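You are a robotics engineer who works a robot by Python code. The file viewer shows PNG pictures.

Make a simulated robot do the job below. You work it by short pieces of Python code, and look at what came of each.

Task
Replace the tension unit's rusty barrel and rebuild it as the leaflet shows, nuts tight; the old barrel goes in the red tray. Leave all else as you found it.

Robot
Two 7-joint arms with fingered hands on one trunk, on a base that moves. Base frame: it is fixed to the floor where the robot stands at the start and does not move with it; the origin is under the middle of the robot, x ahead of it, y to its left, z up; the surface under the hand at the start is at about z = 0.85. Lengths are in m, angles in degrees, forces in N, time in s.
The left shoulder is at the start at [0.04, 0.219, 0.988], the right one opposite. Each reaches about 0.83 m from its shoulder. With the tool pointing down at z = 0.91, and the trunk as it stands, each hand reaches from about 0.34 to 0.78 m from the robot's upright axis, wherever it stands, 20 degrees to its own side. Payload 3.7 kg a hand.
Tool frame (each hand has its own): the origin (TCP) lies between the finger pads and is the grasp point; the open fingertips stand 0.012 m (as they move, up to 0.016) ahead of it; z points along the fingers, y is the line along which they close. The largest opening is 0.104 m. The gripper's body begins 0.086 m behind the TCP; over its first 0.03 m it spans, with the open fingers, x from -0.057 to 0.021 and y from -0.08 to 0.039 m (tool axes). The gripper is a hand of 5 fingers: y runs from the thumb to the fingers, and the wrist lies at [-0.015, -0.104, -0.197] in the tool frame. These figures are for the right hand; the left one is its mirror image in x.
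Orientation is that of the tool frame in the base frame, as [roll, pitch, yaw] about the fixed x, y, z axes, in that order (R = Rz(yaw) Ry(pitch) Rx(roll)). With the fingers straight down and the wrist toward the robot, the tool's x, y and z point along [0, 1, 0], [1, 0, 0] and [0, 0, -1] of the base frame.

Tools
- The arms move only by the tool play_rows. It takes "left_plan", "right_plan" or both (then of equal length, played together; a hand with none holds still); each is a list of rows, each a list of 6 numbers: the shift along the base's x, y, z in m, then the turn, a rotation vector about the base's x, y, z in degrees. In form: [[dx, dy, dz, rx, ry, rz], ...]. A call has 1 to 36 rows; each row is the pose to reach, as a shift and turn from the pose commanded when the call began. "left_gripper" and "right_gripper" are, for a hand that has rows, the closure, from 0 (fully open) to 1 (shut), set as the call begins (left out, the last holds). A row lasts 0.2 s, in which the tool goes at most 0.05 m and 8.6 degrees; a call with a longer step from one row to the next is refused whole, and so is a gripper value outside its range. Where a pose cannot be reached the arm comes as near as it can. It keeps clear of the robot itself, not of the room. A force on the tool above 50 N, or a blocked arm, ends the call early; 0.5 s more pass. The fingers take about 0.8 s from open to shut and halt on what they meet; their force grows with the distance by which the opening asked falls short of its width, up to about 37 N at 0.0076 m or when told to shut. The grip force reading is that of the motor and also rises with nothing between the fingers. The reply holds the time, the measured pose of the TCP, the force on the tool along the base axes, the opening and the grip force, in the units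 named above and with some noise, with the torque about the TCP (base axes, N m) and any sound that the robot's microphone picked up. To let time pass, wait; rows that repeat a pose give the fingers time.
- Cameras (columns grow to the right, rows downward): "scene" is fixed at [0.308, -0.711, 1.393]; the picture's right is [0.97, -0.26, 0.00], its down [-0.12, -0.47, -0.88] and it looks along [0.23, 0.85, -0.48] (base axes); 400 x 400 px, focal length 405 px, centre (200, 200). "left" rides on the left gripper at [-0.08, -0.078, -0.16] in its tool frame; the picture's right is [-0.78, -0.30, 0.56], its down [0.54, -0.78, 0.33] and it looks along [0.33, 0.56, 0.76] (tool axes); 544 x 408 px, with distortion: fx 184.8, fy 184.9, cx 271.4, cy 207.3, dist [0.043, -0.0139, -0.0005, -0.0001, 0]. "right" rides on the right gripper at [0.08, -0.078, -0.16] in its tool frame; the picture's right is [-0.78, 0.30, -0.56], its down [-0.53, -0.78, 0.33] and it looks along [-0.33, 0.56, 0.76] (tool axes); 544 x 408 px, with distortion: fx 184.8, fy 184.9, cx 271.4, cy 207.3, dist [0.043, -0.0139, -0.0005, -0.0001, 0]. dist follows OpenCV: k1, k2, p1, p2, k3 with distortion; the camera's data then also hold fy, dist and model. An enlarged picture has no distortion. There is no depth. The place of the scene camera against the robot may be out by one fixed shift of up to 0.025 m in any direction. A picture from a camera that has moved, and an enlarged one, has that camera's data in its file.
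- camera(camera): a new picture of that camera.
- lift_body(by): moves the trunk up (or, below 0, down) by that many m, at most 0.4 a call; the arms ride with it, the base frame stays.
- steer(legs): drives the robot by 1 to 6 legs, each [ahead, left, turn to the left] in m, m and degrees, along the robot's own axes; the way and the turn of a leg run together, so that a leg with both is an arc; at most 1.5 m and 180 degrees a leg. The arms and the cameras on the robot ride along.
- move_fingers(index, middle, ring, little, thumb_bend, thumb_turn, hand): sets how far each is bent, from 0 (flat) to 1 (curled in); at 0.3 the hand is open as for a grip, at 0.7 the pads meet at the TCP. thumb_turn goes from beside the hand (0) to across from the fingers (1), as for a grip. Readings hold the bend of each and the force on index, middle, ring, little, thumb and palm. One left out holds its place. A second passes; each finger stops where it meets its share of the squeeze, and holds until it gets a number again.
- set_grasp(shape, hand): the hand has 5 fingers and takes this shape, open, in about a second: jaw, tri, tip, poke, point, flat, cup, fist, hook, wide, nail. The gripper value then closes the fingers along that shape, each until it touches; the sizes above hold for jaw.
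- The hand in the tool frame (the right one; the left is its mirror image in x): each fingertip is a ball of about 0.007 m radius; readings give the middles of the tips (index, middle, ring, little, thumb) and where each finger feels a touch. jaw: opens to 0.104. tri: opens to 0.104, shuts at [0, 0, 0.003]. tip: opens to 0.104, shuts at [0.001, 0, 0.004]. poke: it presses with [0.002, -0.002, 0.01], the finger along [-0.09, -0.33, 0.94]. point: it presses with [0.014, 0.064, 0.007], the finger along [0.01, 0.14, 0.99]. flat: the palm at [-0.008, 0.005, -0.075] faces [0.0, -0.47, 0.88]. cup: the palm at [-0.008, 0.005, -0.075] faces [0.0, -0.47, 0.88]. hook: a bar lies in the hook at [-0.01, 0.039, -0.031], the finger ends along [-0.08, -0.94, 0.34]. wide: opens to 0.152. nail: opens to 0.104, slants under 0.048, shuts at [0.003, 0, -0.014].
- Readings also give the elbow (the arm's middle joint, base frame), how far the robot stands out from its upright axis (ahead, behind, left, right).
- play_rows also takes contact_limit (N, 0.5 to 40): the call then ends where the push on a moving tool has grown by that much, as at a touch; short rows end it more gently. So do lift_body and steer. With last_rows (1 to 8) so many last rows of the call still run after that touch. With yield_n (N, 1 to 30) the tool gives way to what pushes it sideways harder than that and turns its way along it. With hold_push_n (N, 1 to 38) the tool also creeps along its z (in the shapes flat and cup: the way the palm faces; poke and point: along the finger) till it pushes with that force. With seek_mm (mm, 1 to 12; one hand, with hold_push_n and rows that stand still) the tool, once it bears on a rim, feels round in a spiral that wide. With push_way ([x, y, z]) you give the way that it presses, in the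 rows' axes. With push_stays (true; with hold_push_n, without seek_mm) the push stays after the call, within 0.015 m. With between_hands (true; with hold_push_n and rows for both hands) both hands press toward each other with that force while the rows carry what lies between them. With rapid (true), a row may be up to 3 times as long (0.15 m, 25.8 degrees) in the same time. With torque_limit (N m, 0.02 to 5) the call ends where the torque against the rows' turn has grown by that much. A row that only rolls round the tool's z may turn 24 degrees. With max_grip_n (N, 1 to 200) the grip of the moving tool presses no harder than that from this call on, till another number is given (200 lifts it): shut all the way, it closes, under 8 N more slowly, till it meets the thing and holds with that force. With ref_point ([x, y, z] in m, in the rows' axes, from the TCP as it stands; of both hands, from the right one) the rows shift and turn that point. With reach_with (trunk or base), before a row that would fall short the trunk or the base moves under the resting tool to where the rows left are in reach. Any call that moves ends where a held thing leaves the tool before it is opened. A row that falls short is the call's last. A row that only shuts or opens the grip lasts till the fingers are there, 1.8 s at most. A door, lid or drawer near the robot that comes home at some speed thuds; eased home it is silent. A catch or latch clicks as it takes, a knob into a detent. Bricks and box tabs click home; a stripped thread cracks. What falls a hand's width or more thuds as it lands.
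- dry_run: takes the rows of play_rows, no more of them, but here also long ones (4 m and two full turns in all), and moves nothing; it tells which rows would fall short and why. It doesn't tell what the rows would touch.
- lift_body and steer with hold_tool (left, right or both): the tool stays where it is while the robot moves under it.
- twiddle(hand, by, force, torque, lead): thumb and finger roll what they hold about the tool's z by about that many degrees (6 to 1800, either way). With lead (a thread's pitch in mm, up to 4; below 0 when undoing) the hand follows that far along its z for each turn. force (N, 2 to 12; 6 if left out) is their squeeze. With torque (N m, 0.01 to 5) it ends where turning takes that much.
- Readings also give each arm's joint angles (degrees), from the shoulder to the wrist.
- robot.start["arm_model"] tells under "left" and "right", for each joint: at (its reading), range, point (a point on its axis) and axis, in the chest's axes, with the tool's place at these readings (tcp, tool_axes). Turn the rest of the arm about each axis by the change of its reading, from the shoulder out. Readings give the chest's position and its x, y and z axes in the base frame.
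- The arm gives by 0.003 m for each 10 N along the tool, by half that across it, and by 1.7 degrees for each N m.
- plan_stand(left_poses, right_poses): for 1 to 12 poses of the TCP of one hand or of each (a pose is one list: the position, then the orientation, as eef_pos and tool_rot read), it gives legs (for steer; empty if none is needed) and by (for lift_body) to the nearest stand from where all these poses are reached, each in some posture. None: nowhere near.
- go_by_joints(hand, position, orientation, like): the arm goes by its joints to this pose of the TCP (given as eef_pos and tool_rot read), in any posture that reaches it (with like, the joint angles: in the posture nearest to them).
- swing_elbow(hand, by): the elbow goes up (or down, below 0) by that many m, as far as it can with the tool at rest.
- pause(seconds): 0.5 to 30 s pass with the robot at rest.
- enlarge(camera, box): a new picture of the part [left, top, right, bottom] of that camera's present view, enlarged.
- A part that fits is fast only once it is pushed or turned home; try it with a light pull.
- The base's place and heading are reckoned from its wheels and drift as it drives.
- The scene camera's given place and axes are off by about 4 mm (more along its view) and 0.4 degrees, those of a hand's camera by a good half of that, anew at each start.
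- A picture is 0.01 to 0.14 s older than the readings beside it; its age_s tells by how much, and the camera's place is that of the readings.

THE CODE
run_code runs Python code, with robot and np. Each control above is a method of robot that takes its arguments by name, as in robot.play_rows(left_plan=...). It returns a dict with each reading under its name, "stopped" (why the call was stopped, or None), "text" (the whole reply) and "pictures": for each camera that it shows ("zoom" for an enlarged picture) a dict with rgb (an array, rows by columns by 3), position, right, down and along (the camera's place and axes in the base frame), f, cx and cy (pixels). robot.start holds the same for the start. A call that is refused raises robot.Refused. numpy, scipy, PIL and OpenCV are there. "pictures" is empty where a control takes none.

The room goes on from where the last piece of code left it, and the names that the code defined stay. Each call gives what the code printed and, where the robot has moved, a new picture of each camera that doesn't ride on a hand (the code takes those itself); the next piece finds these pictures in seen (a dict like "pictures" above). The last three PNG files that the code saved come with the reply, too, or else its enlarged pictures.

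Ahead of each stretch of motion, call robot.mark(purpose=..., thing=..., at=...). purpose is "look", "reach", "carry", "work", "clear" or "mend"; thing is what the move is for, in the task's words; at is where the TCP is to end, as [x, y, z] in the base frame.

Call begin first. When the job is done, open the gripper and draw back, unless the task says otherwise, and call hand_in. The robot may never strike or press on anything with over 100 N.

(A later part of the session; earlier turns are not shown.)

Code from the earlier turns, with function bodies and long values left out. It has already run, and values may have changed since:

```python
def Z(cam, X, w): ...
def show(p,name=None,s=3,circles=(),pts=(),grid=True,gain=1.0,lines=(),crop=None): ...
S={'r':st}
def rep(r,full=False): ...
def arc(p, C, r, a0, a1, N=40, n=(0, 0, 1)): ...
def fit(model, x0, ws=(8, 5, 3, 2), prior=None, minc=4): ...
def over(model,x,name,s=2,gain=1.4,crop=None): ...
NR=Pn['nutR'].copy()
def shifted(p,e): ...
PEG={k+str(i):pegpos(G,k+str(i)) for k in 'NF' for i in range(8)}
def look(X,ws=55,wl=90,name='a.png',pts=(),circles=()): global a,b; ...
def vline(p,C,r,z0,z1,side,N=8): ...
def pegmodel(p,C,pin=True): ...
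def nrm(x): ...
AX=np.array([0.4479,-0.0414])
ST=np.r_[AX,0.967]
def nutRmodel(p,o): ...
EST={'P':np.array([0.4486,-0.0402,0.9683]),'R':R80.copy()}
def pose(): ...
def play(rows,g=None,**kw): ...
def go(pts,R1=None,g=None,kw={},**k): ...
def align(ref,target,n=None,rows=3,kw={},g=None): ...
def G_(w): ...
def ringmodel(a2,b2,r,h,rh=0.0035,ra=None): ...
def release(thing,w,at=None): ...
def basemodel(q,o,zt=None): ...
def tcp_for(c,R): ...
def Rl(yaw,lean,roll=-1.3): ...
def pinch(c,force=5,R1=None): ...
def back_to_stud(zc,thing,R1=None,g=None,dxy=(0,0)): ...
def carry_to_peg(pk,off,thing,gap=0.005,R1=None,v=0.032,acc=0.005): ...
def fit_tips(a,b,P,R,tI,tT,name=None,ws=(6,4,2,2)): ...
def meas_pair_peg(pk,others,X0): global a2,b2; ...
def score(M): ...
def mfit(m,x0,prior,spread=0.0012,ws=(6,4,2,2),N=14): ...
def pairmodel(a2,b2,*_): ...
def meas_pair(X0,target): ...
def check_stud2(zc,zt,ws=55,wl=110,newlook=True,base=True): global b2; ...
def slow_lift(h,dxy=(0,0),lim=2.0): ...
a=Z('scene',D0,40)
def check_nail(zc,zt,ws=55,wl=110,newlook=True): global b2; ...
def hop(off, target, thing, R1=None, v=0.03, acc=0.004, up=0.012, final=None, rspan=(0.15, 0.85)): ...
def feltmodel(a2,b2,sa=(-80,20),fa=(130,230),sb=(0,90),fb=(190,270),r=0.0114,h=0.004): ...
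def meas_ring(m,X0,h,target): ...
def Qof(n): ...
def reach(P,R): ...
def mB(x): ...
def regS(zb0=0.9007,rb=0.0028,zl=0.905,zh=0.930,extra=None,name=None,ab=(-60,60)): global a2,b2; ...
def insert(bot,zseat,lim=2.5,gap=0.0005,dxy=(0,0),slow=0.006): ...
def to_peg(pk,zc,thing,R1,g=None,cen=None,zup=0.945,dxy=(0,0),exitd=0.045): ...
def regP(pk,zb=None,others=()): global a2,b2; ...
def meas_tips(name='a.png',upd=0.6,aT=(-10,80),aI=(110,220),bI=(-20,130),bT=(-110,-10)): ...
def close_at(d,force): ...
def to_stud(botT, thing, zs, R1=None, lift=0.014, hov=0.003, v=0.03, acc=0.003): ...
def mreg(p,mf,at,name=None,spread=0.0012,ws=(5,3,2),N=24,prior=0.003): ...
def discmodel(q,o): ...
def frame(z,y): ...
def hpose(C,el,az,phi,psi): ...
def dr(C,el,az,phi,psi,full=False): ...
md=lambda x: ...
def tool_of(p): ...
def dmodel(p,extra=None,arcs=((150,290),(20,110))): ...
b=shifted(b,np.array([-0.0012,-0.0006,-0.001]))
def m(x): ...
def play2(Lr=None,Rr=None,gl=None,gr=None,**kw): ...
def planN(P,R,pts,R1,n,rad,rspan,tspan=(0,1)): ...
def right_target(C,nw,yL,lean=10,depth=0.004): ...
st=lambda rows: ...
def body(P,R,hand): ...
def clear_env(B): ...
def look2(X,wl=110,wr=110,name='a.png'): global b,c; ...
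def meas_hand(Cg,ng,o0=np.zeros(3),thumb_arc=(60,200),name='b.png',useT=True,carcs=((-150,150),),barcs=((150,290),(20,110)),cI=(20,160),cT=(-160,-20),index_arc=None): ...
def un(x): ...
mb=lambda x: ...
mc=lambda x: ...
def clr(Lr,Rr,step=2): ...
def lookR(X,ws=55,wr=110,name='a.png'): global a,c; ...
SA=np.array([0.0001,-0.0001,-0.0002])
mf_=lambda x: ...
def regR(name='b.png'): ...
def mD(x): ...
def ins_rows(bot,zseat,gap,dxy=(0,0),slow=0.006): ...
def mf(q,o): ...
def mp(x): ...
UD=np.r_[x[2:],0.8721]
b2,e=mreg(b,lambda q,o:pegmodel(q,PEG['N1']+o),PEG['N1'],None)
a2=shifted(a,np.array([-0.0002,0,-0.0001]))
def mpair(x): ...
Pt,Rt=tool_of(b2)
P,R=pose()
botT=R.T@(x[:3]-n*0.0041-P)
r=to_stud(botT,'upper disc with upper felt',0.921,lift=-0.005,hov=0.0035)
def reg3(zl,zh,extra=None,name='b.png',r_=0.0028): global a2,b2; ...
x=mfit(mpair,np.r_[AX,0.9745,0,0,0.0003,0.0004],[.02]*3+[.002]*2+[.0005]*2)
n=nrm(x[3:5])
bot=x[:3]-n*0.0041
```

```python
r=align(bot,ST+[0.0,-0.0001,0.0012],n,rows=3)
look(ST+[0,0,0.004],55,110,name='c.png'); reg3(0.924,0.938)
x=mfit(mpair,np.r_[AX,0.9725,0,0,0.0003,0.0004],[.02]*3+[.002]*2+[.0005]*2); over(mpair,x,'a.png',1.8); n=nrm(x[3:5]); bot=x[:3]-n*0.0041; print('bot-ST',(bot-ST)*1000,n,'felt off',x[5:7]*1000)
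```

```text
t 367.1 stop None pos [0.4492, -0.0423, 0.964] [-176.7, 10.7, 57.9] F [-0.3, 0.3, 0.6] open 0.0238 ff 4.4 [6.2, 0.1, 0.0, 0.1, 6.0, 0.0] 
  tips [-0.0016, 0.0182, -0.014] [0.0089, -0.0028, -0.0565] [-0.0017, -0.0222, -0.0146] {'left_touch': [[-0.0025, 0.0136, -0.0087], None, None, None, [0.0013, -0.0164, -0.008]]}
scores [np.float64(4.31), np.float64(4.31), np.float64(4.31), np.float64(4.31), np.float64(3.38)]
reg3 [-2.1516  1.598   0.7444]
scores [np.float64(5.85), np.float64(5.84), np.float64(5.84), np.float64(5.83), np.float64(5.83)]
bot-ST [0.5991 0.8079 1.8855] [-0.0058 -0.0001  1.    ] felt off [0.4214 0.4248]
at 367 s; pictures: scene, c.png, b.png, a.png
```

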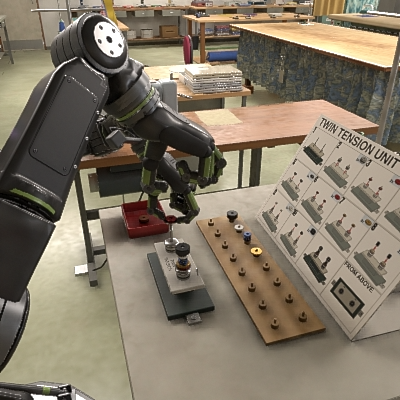

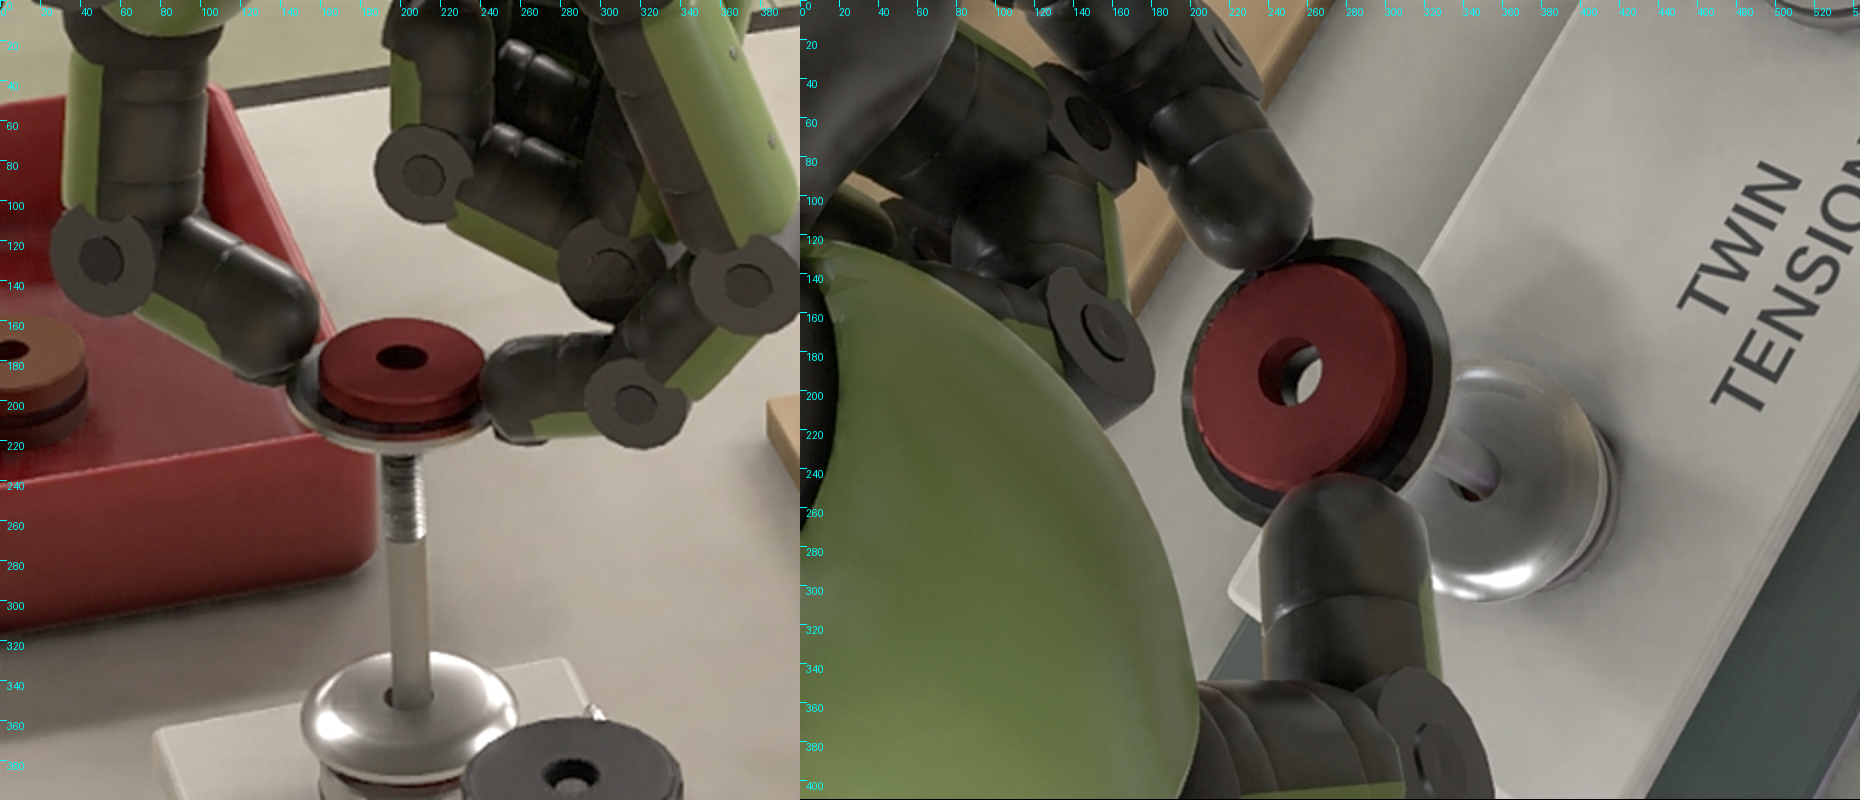

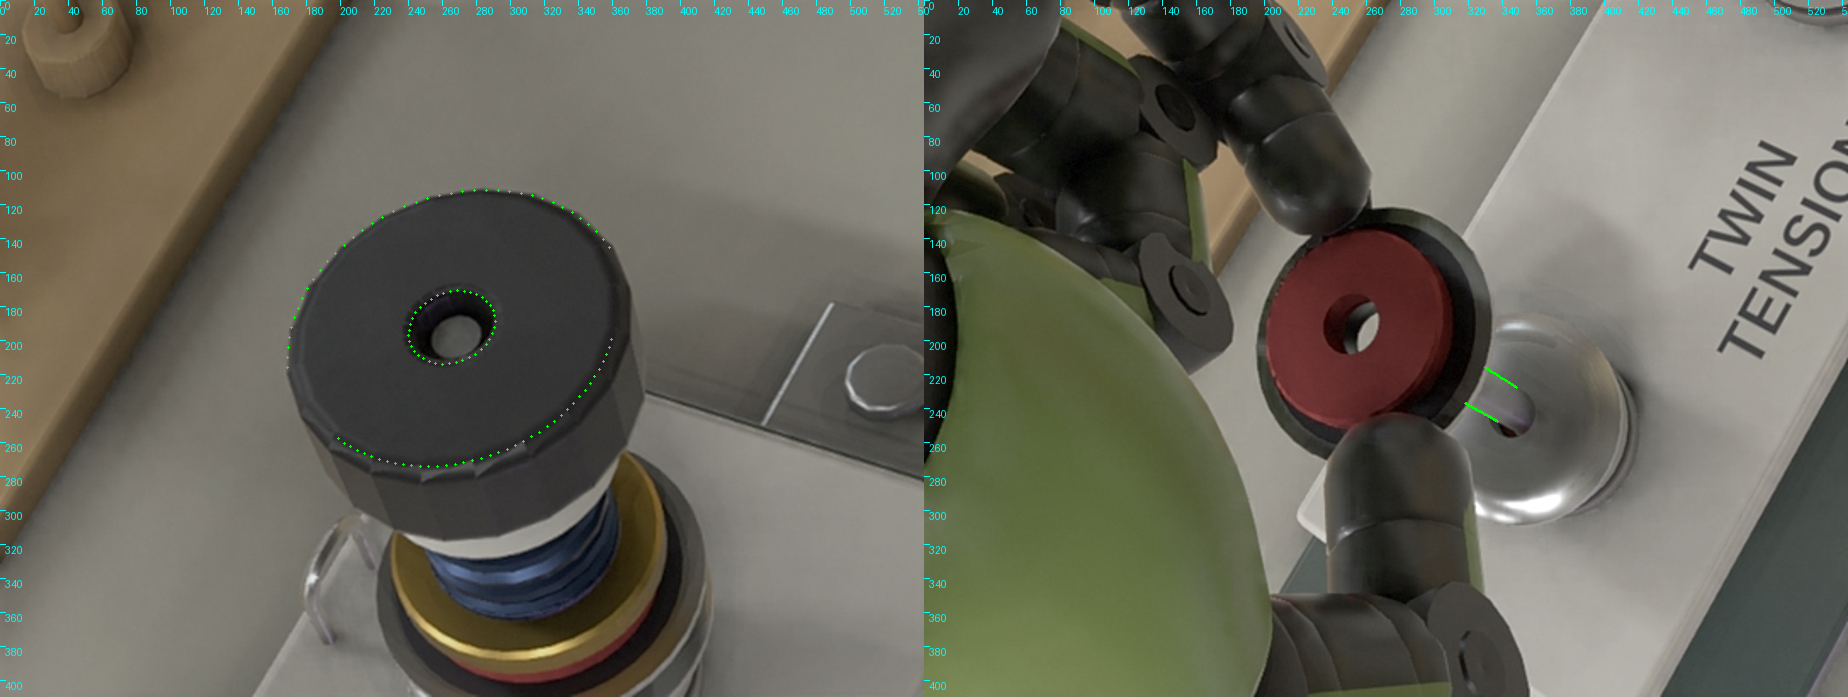

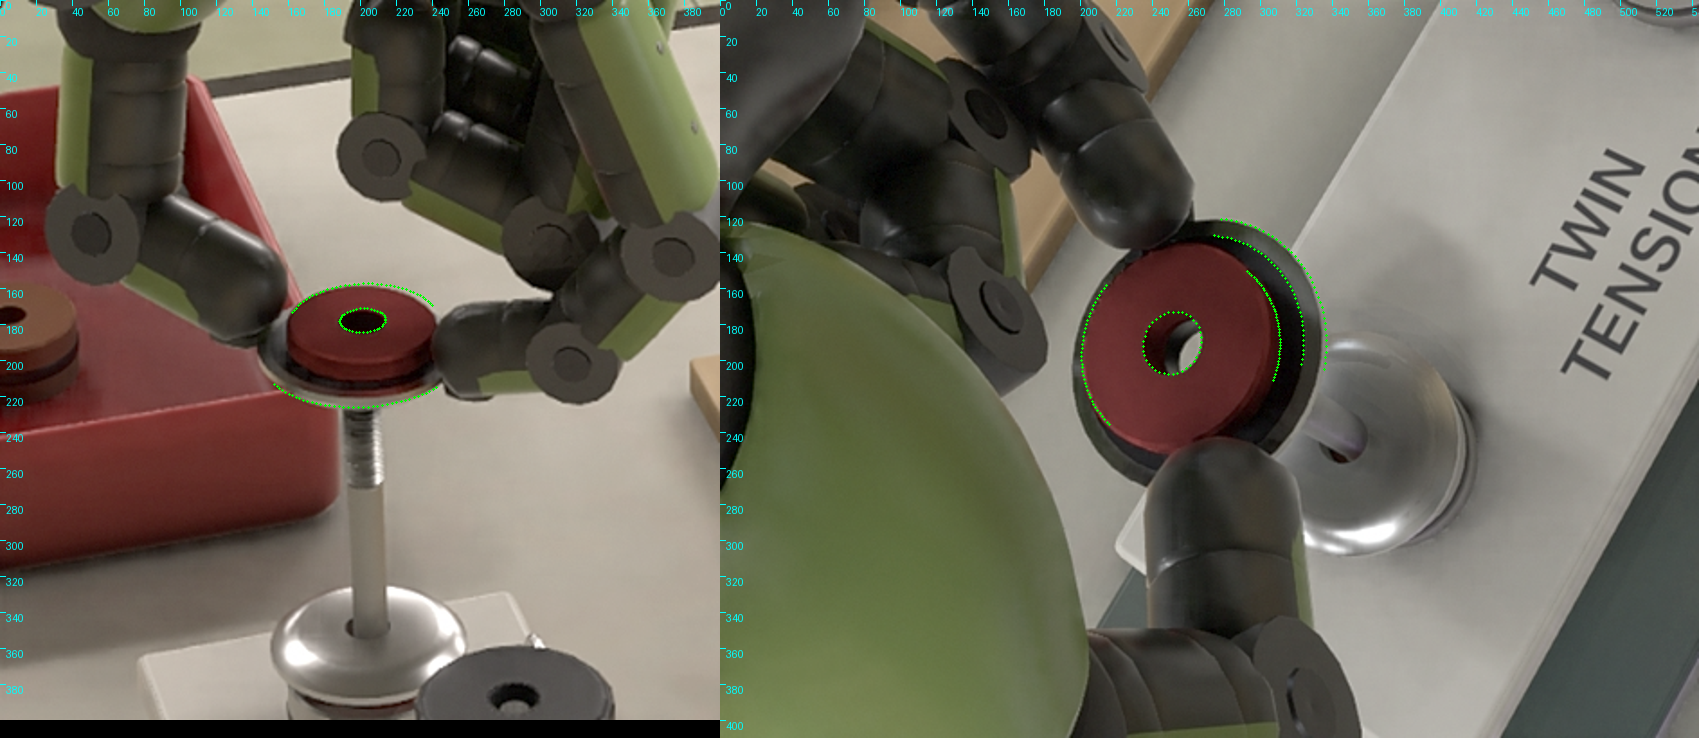

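```python
d=np.array([-0.00085,-0.00105]); P0_=EST['P'].copy()
r=play([[*d,-z,0,0,0] for z in (0.0002,0.001,0.0025,0.004,0.0055,0.007,0.009,0.012)],contact_limit=2.0)
look(ST+[0,0,-0.004],55,110)
```

```text
t 369.0 stop None pos [0.4491, -0.0447, 0.9533] [-176.7, 10.7, 57.9] F [1.0, -0.2, 0.7] open 0.0245 ff 4.2 [6.9, 0.0, 0.1, 0.0, 6.0, 0.0] 
  tips [-0.0021, 0.0189, -0.014] [0.0089, -0.0028, -0.0565] [-0.0017, -0.0206, -0.0147] {'left_touch': [[-0.0017, 0.0139, -0.0077], None, None, None, [0.0014, -0.0158, -0.0091]]}
at 369 s; pictures: scene, a.png
```

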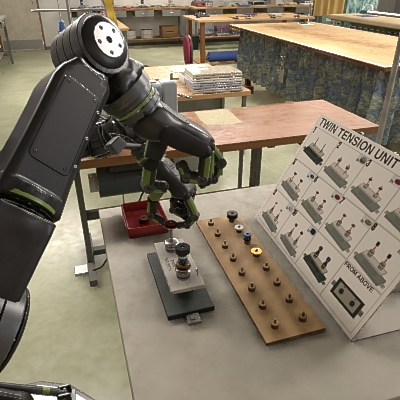

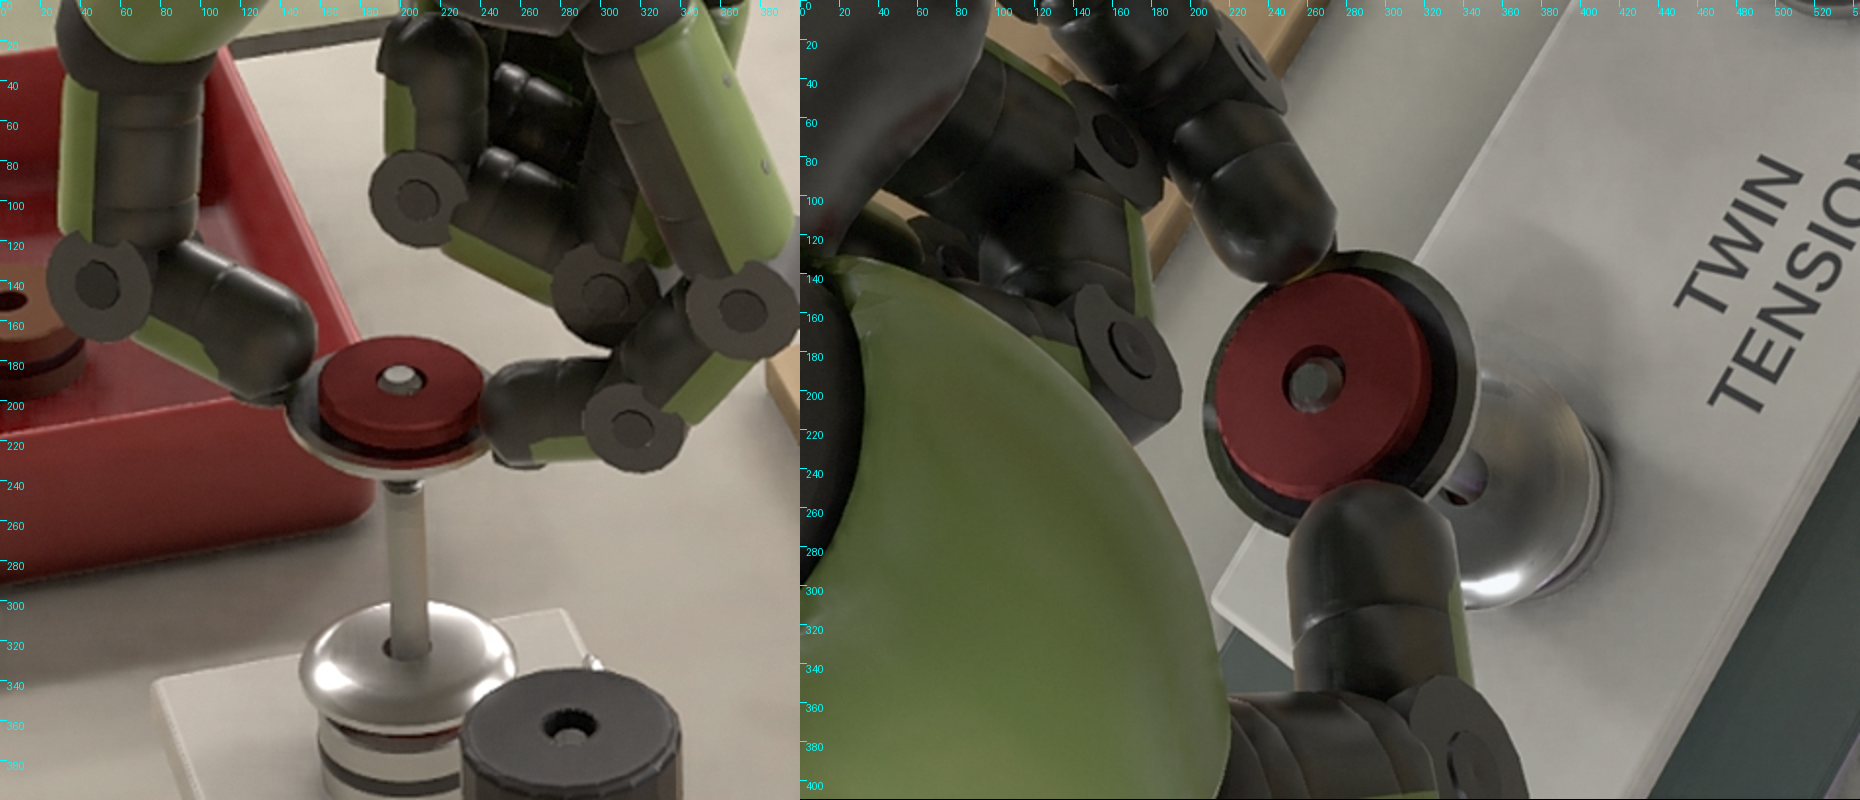

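```python
r=play([[0,0,-z,0,0,0] for z in (0.003,0.0075,0.012,0.0165,0.021,0.0255,0.030,0.0335,0.0358)],contact_limit=2.2)
look(np.r_[AX,0.925],55,110)
```

```text
t 371.5 stop stopped in row 9 (left hand): the force on the tool changed by as much as was asked; the commanded pose now lies on the row's line, as far along as the tool got pos [0.4481, -0.0429, 0.9172] [-176.7, 10.7, 57.9] F [0.9, -0.4, 0.5] open 0.0251 ff 4.7 [5.6, 0.1, 0.1, 0.0, 4.3, 0.0] 
  tips [-0.0027, 0.0175, -0.0136] [0.0089, -0.0028, -0.0565] [-0.0017, -0.0206, -0.0147] {'left_touch': [[-0.0034, 0.0144, -0.009], None, None, None, [0.0002, -0.0166, -0.0091]]}
at 372 s; pictures: scene, a.png
```

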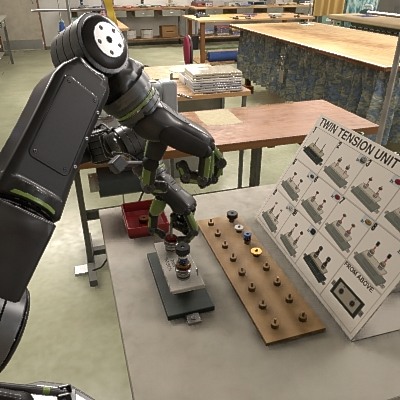

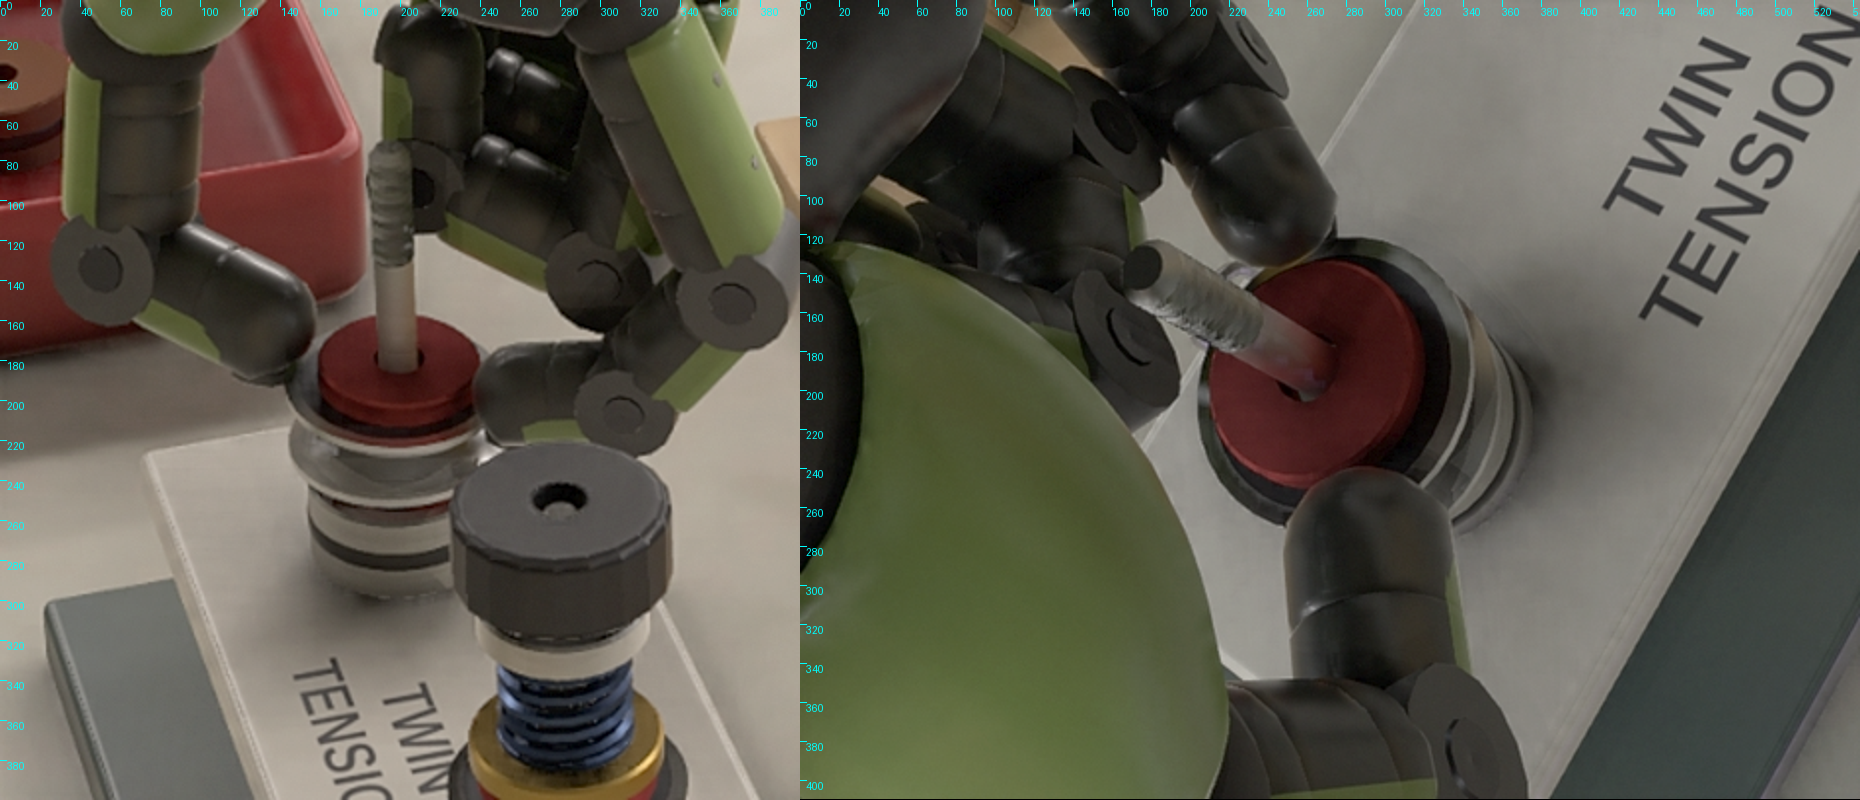

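```python
release('upper disc with upper felt',0.042)
P,R=pose(); RL=Rl(80,13)
E=tcp_for(np.r_[PEG['F3'][:2],0.8703],RL)
robot.mark(purpose='reach',thing='brass washer',at=list(map(float,E)))
H=E+[0,0,0.042]
r=go([[P[0],P[1],0.995],[H[0]-0.02,H[1],0.975],H],RL,v=0.035,acc=0.004,rad=[(0.022,0.04),(0.06,0.04)],rspan=(0.35,0.9))
r=rep(robot.set_grasp(shape='tip',hand='left'))
look(PEG['F3'],55,110,name='c.png')
regP('F3',others=['N3']); Pt,Rt=tool_of(b2); print(Pt,EST['P'],S['r']['left_eef_pos'])
z=Z('scene',np.r_[AX,0.925],50); show(z,'a.png',2,gain=1.3)
```

```text
t 372.8 stop None pos [0.4481, -0.0428, 0.9175] [-176.7, 10.7, 57.9] F [-0.5, 0.4, -0.1] open 0.043 ff 0.1 [0.0, 0.1, 0.1, 0.1, 0.0, 0.0] 
  tips [-0.0009, 0.0289, -0.0144] [0.0086, -0.0035, -0.0479] [-0.0023, -0.0297, -0.0158] {}
t 377.3 stop None pos [0.6345, -0.0533, 0.9159] [178.4, 12.2, 79.8] F [0.6, 0.8, -0.3] open 0.043 ff 0.0 [0.1, 0.1, 0.0, 0.1, 0.1, 0.1] 
  tips [-0.0009, 0.0289, -0.0144] [0.0086, -0.0035, -0.0479] [-0.0011, -0.0296, -0.0146] {}
t 378.2 stop None pos [0.6343, -0.0535, 0.9162] [178.4, 12.2, 79.8] F [-0.2, 0.1, -0.5] open 0.0978 ff 0.0 [0.0, 0.0, 0.0, 0.0, 0.0, 0.1] 
  tips [0.0002, 0.0584, 0.0035] [0.0086, -0.0035, -0.0479] [-0.0011, -0.058, 0.0017] {}
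reg [ 0.0007 -0.0004  0.0003] [-0.0003  0.0002  0.0001]
[ 0.634  -0.0521  0.9178] [ 0.6341 -0.0535  0.9156] [0.6343, -0.0535, 0.9162]
at 380 s; pictures: scene, c.png, b.png, a.png
```

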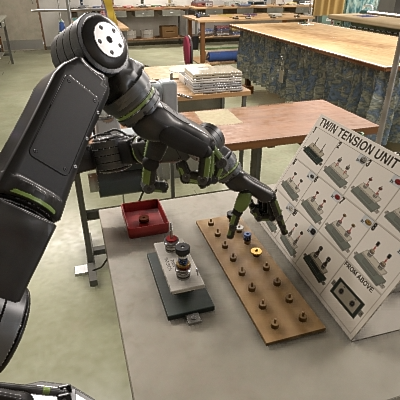

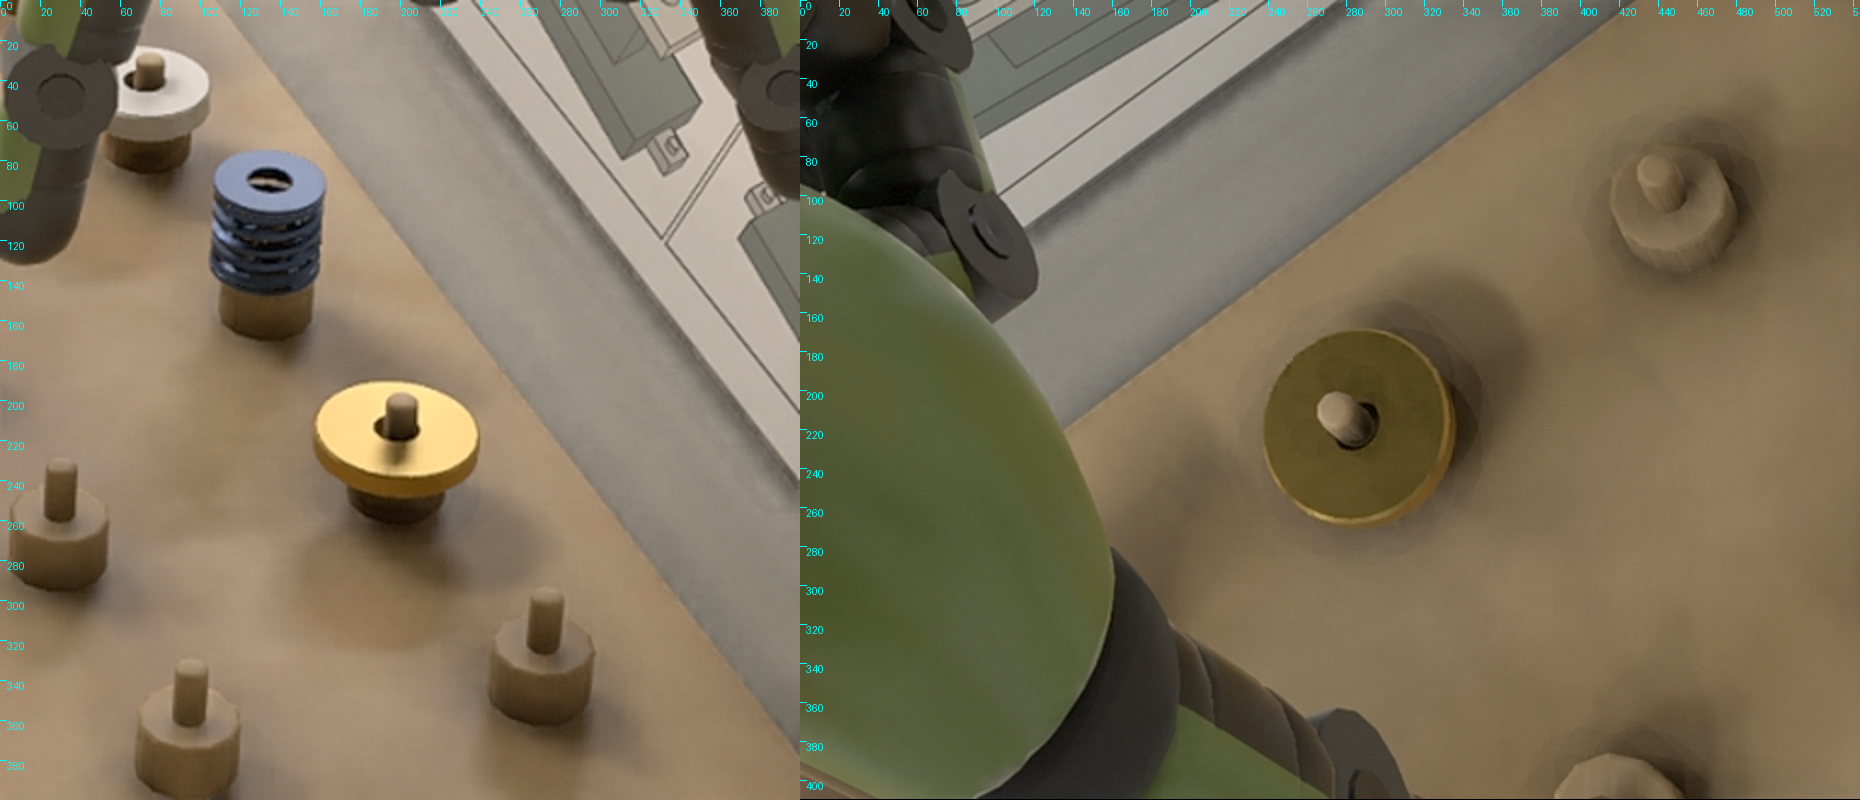

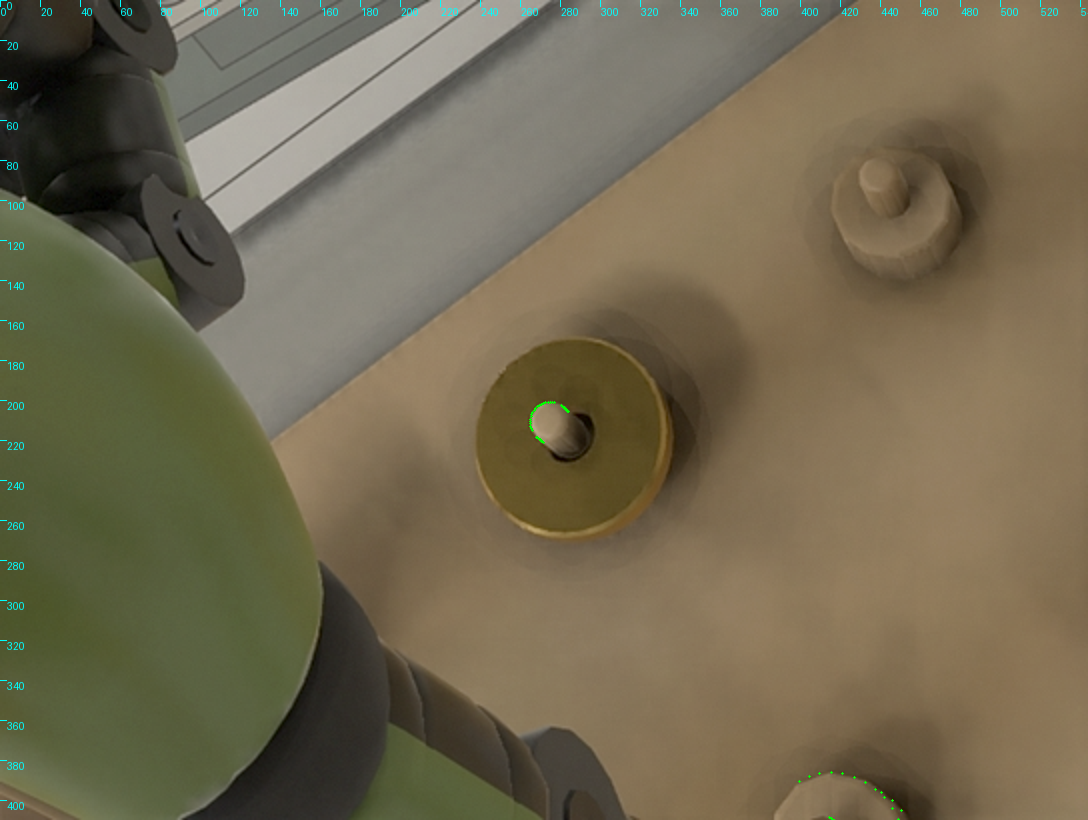

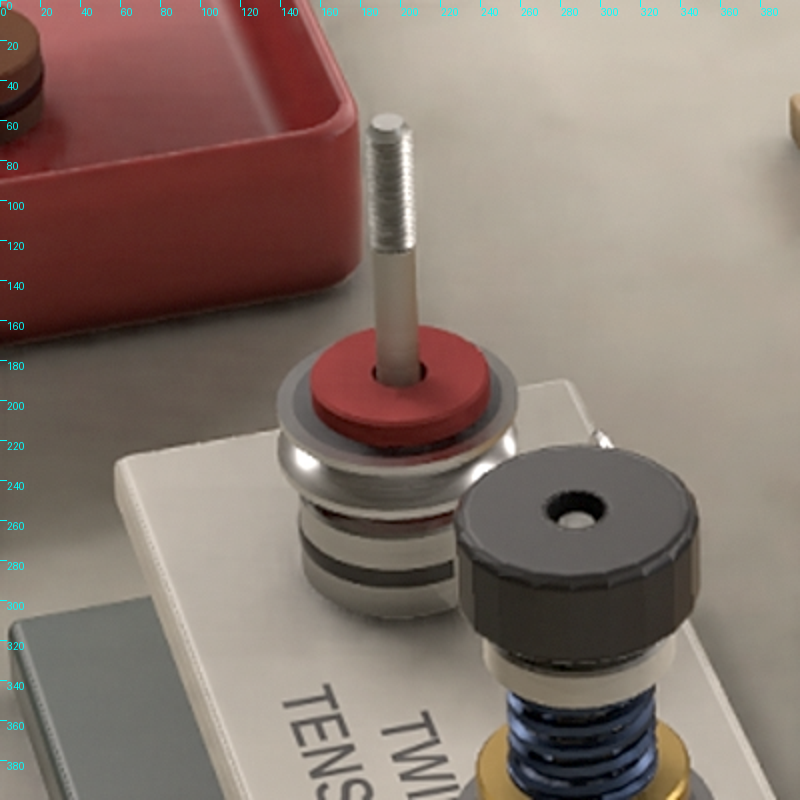

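```python
def ring_on_peg(pk,r_,h):
    z=0.868+h
    m=lambda x:[(b2,arc(b2,np.r_[x,z-0.0002],r_,150,260),0),(b2,arc(b2,np.r_[x,z-h+0.0002],r_,-20,80),0),(a2,arc(a2,np.r_[x,z-0.0002],r_,130,230),0),(a2,arc(a2,np.r_[x,z-h+0.0002],r_,-55,55),0),(a2,arc(a2,np.r_[x,z],0.0035,-110,110),0)]
    x=fit(m,PEG[pk][:2].copy(),ws=(8,5,3,2)); over(m,x,'b.png',1.8); print('ring-peg',(x-PEG[pk][:2])*1000); return x
WC=ring_on_peg('F3',0.0125,0.0043)
EST['P']=np.array([0.6341,-0.053,0.9165])
E=tcp_for(np.r_[WC,0.8703],RL)
r=go([E],RL,g=G_(0.036),v=0.015,acc=0.003)
look(PEG['F3']-[0,0,0.004],55,110,name='c.png'); regP('F3',others=[])
WC=ring_on_peg('F3',0.0125,0.0043); I,T=meas_tips(); print('mid-ring',((I+T)/2-np.r_[WC,0.87015])*1000)
```

```text
ring-peg [-0.9971 -0.5866]
t 383.9 stop None pos [0.633, -0.0545, 0.873] [178.4, 12.2, 79.8] F [-0.6, 0.0, 0.0] open 0.0378 ff 0.0 [0.0, 0.0, 0.0, 0.0, 0.1, 0.0] 
  tips [-0.0001, 0.025, 0.0035] [0.0092, -0.004, -0.047] [0.0005, -0.0258, 0.0026] {}
reg [-0.0005  0.0004 -0.0002] [-0.0002  0.0001  0.0001]
ring-peg [-0.9816 -0.7446]
scores [np.float64(5.87), np.float64(5.87), np.float64(5.87), np.float64(5.87), np.float64(5.87)]
vision [ 0.633  -0.0544  0.8736] [ 0.0001 -0.0002] est [ 0.6331 -0.054   0.8736] read [0.633, -0.0545, 0.873] cam [ 0.6329 -0.0544  0.8731] 
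 I [ 0.6577 -0.0597  0.8708] T [ 0.6074 -0.05    0.8703] mid [ 0.6326 -0.0549  0.8706]
mid-ring [-0.4964  0.0953  0.4077]
at 384 s; pictures: scene, c.png, b.png, a.png
```

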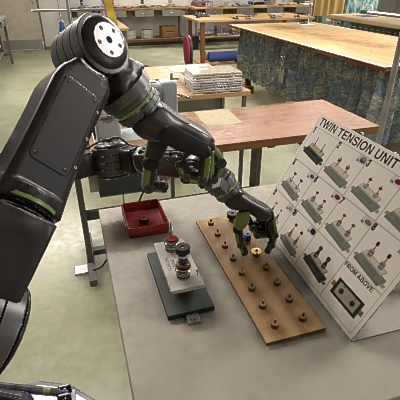

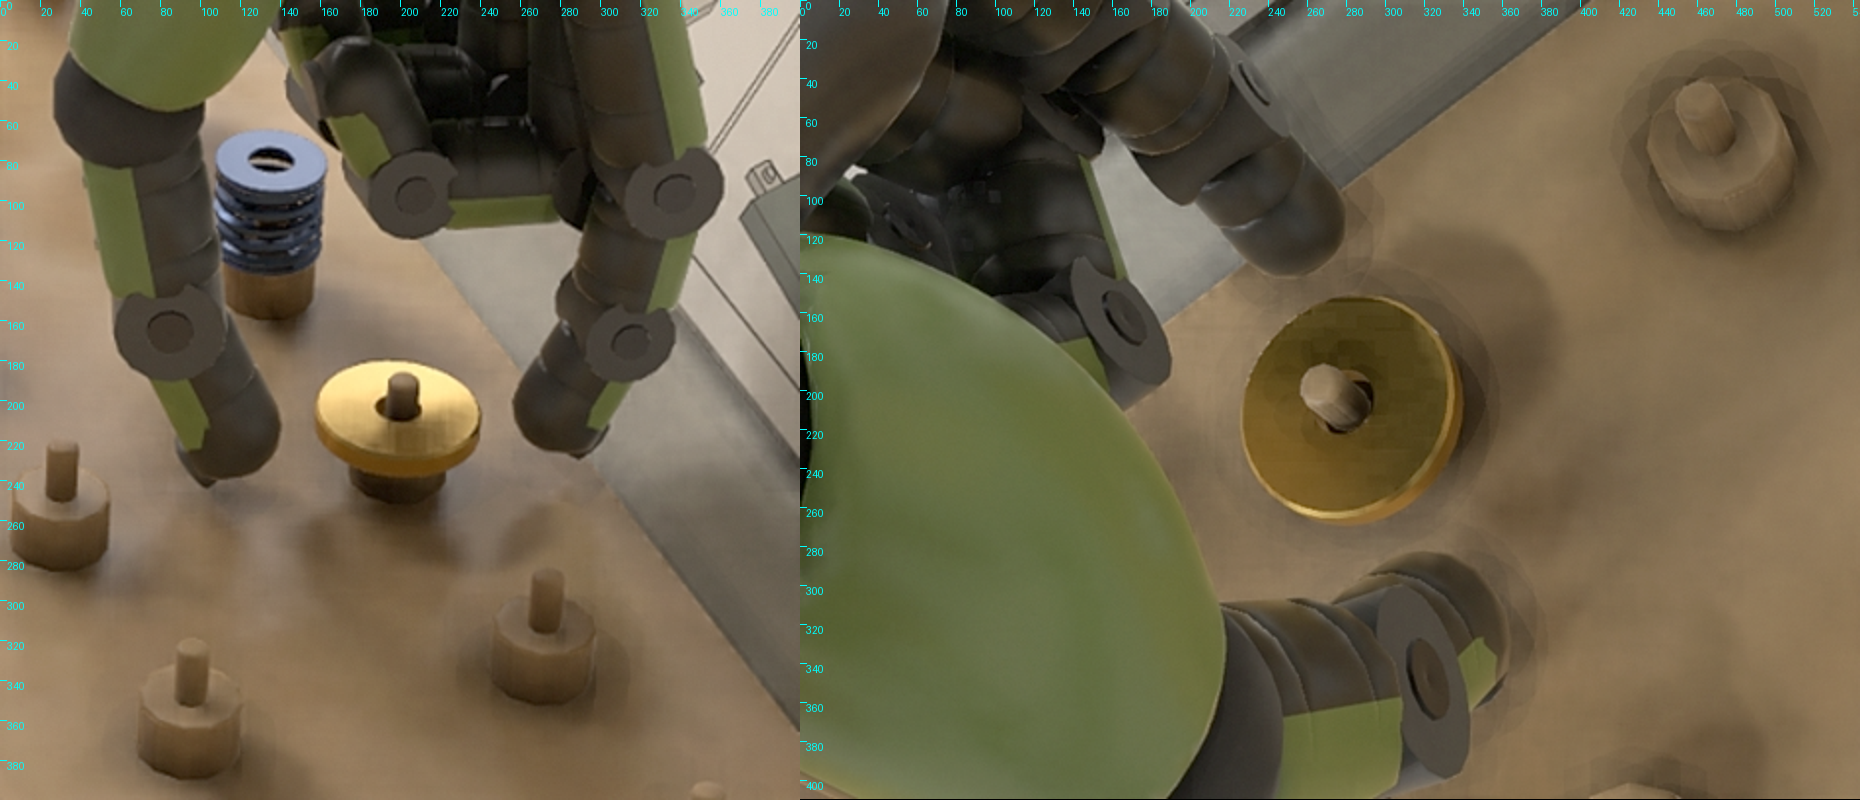

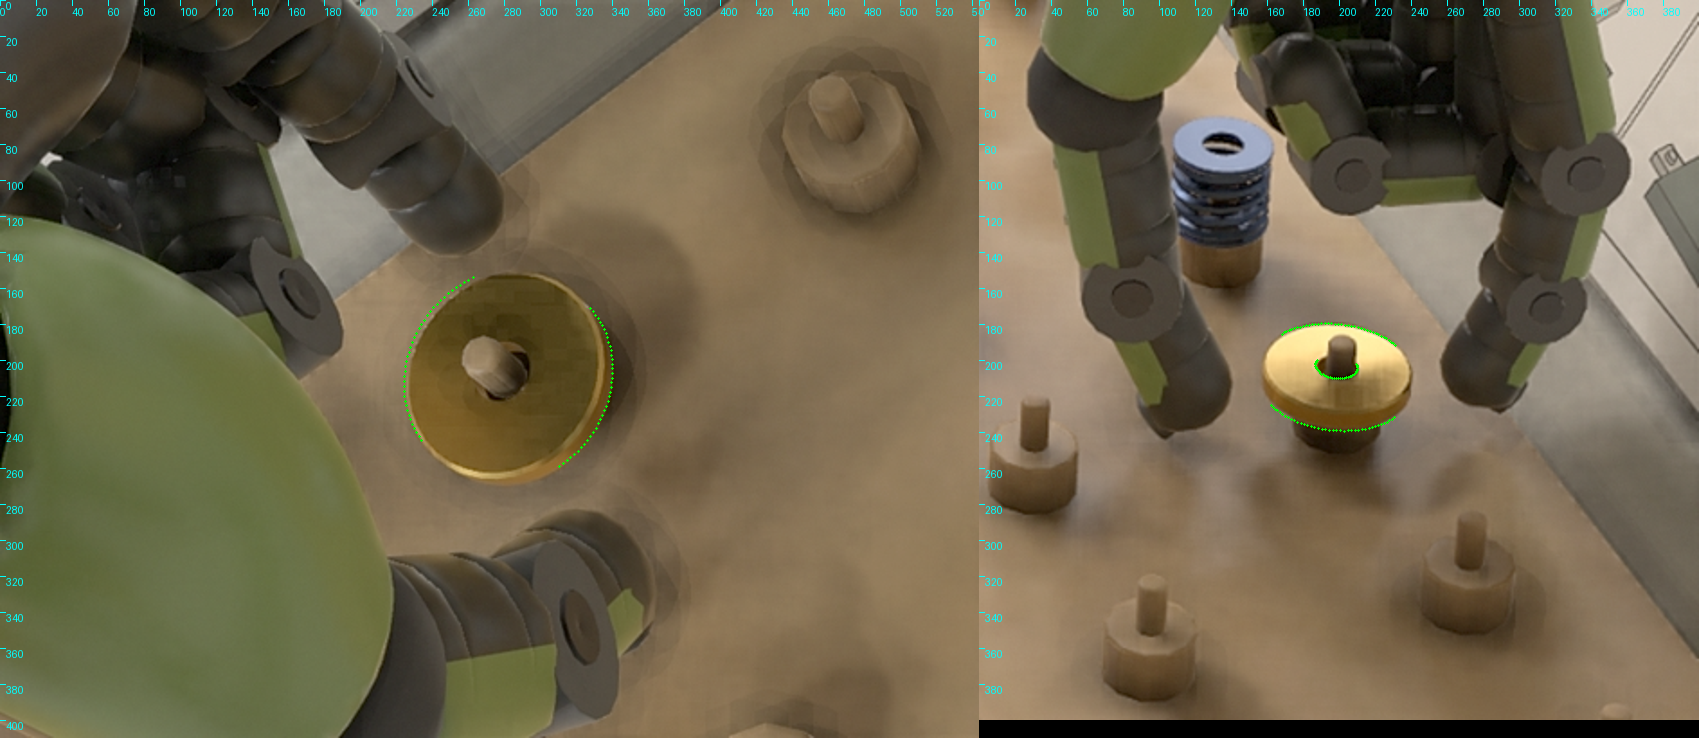

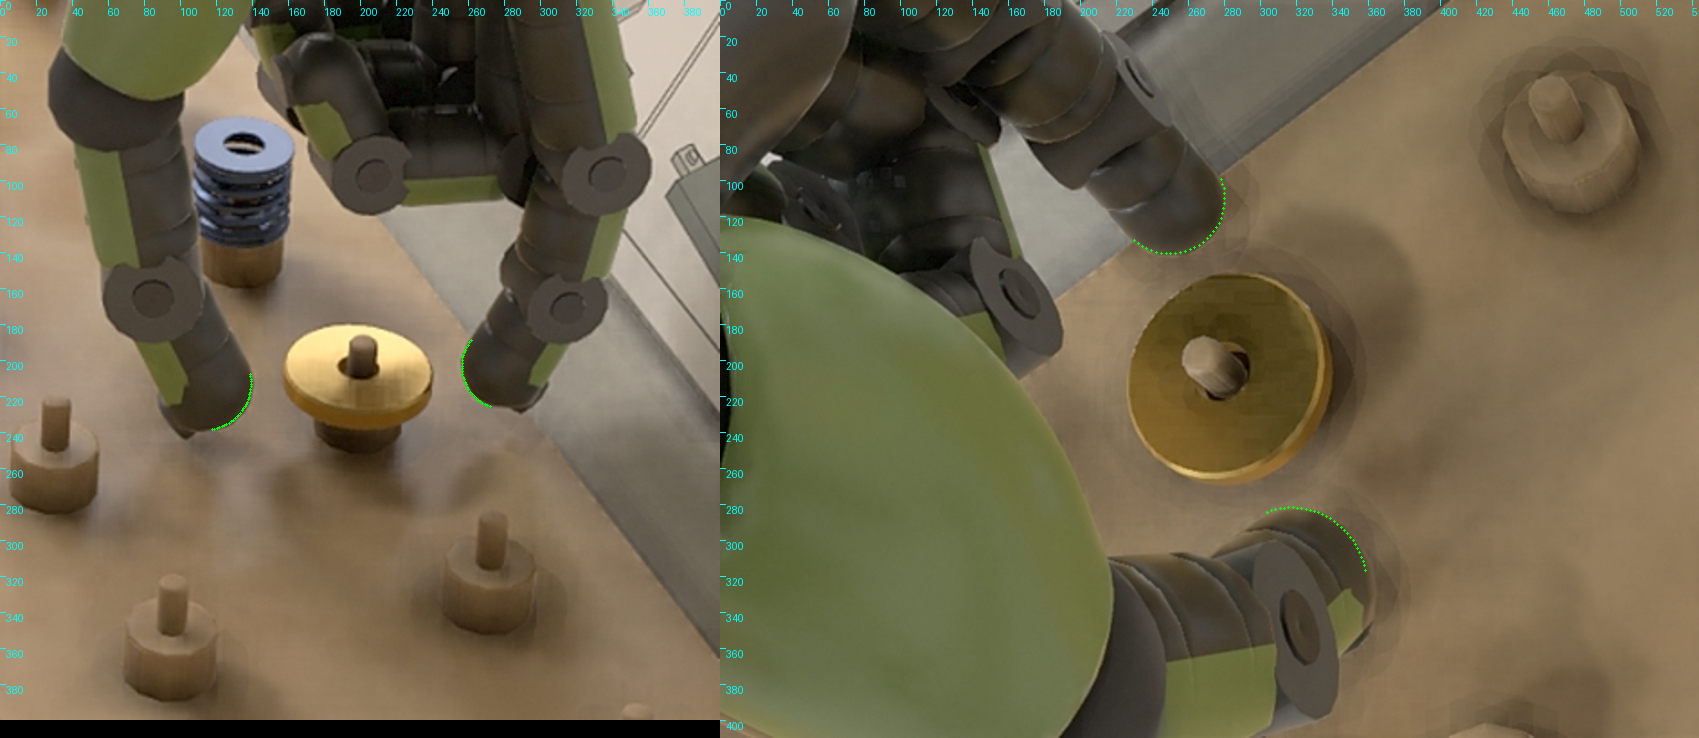

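```python
r=close_at(np.array([0.0010,0.0002,-0.0003]),5)
ok=r['left_finger forces'][0]>2 and r['left_finger forces'][4]>2 and 0.012<r['left_opening']<0.026
if ok:
    P,R=pose(); botT=R.T@(np.r_[WC+[0.0006,0.0002],0.868]-P); print(botT)
    r=to_stud(botT,'brass washer',0.9292,hov=0.0032)
    look(ST+[0,0,0.003],55,110,name='c.png'); reg3(0.932,0.944)
    m=ringmodel(a2,b2,0.0123,0.0042); bot,n=meas_ring(m,np.r_[AX,0.9742],0.0042,ST)
else: look(PEG['F3']-[0,0,0.004],55,110)
```

```text
t 385.4 stop None pos [0.6344, -0.0538, 0.8717] [178.4, 12.2, 79.8] F [-0.2, 0.6, -0.4] open 0.0215 ff 4.7 [3.8, 0.0, 0.0, 0.0, 3.8, 0.0] 
  tips [-0.0003, 0.0161, 0.0039] [0.0083, -0.0046, -0.0506] [0.0006, -0.0175, 0.0028] {'left_touch': [[-0.0001, 0.0114, 0.0044], None, None, None, [-0.0014, -0.0111, 0.0036]]}
[ 0.0005 -0.0003  0.0052]
t 390.3 stop None pos [0.4476, -0.0405, 0.9747] [178.4, 12.2, 79.8] F [-0.6, 0.7, -1.0] open 0.0206 ff 4.7 [4.3, 0.0, 0.1, 0.0, 4.4, 0.0] 
  tips [-0.0003, 0.0161, 0.0039] [0.0086, -0.0018, -0.0571] [0.0006, -0.0175, 0.0028] {'left_touch': [[0.0002, 0.0117, 0.0037], None, None, None, [-0.0008, -0.0109, 0.0034]]}
scores [np.float64(4.78), np.float64(4.76), np.float64(4.74), np.float64(4.73), np.float64(4.73)]
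reg3 [-1.151   0.4767  2.5344]
scores [np.float64(5.57), np.float64(5.57), np.float64(5.57), np.float64(5.56), np.float64(5.56)]
top [ 0.4479 -0.0404  0.9741] n [-0.0192  0.0107  0.9998] bottom-target (mm) [0.0422 0.9974 2.935 ] bottom-tcp [-0.297   0.3982 -5.4422]
at 390 s; pictures: scene, c.png, b.png, a.png
```

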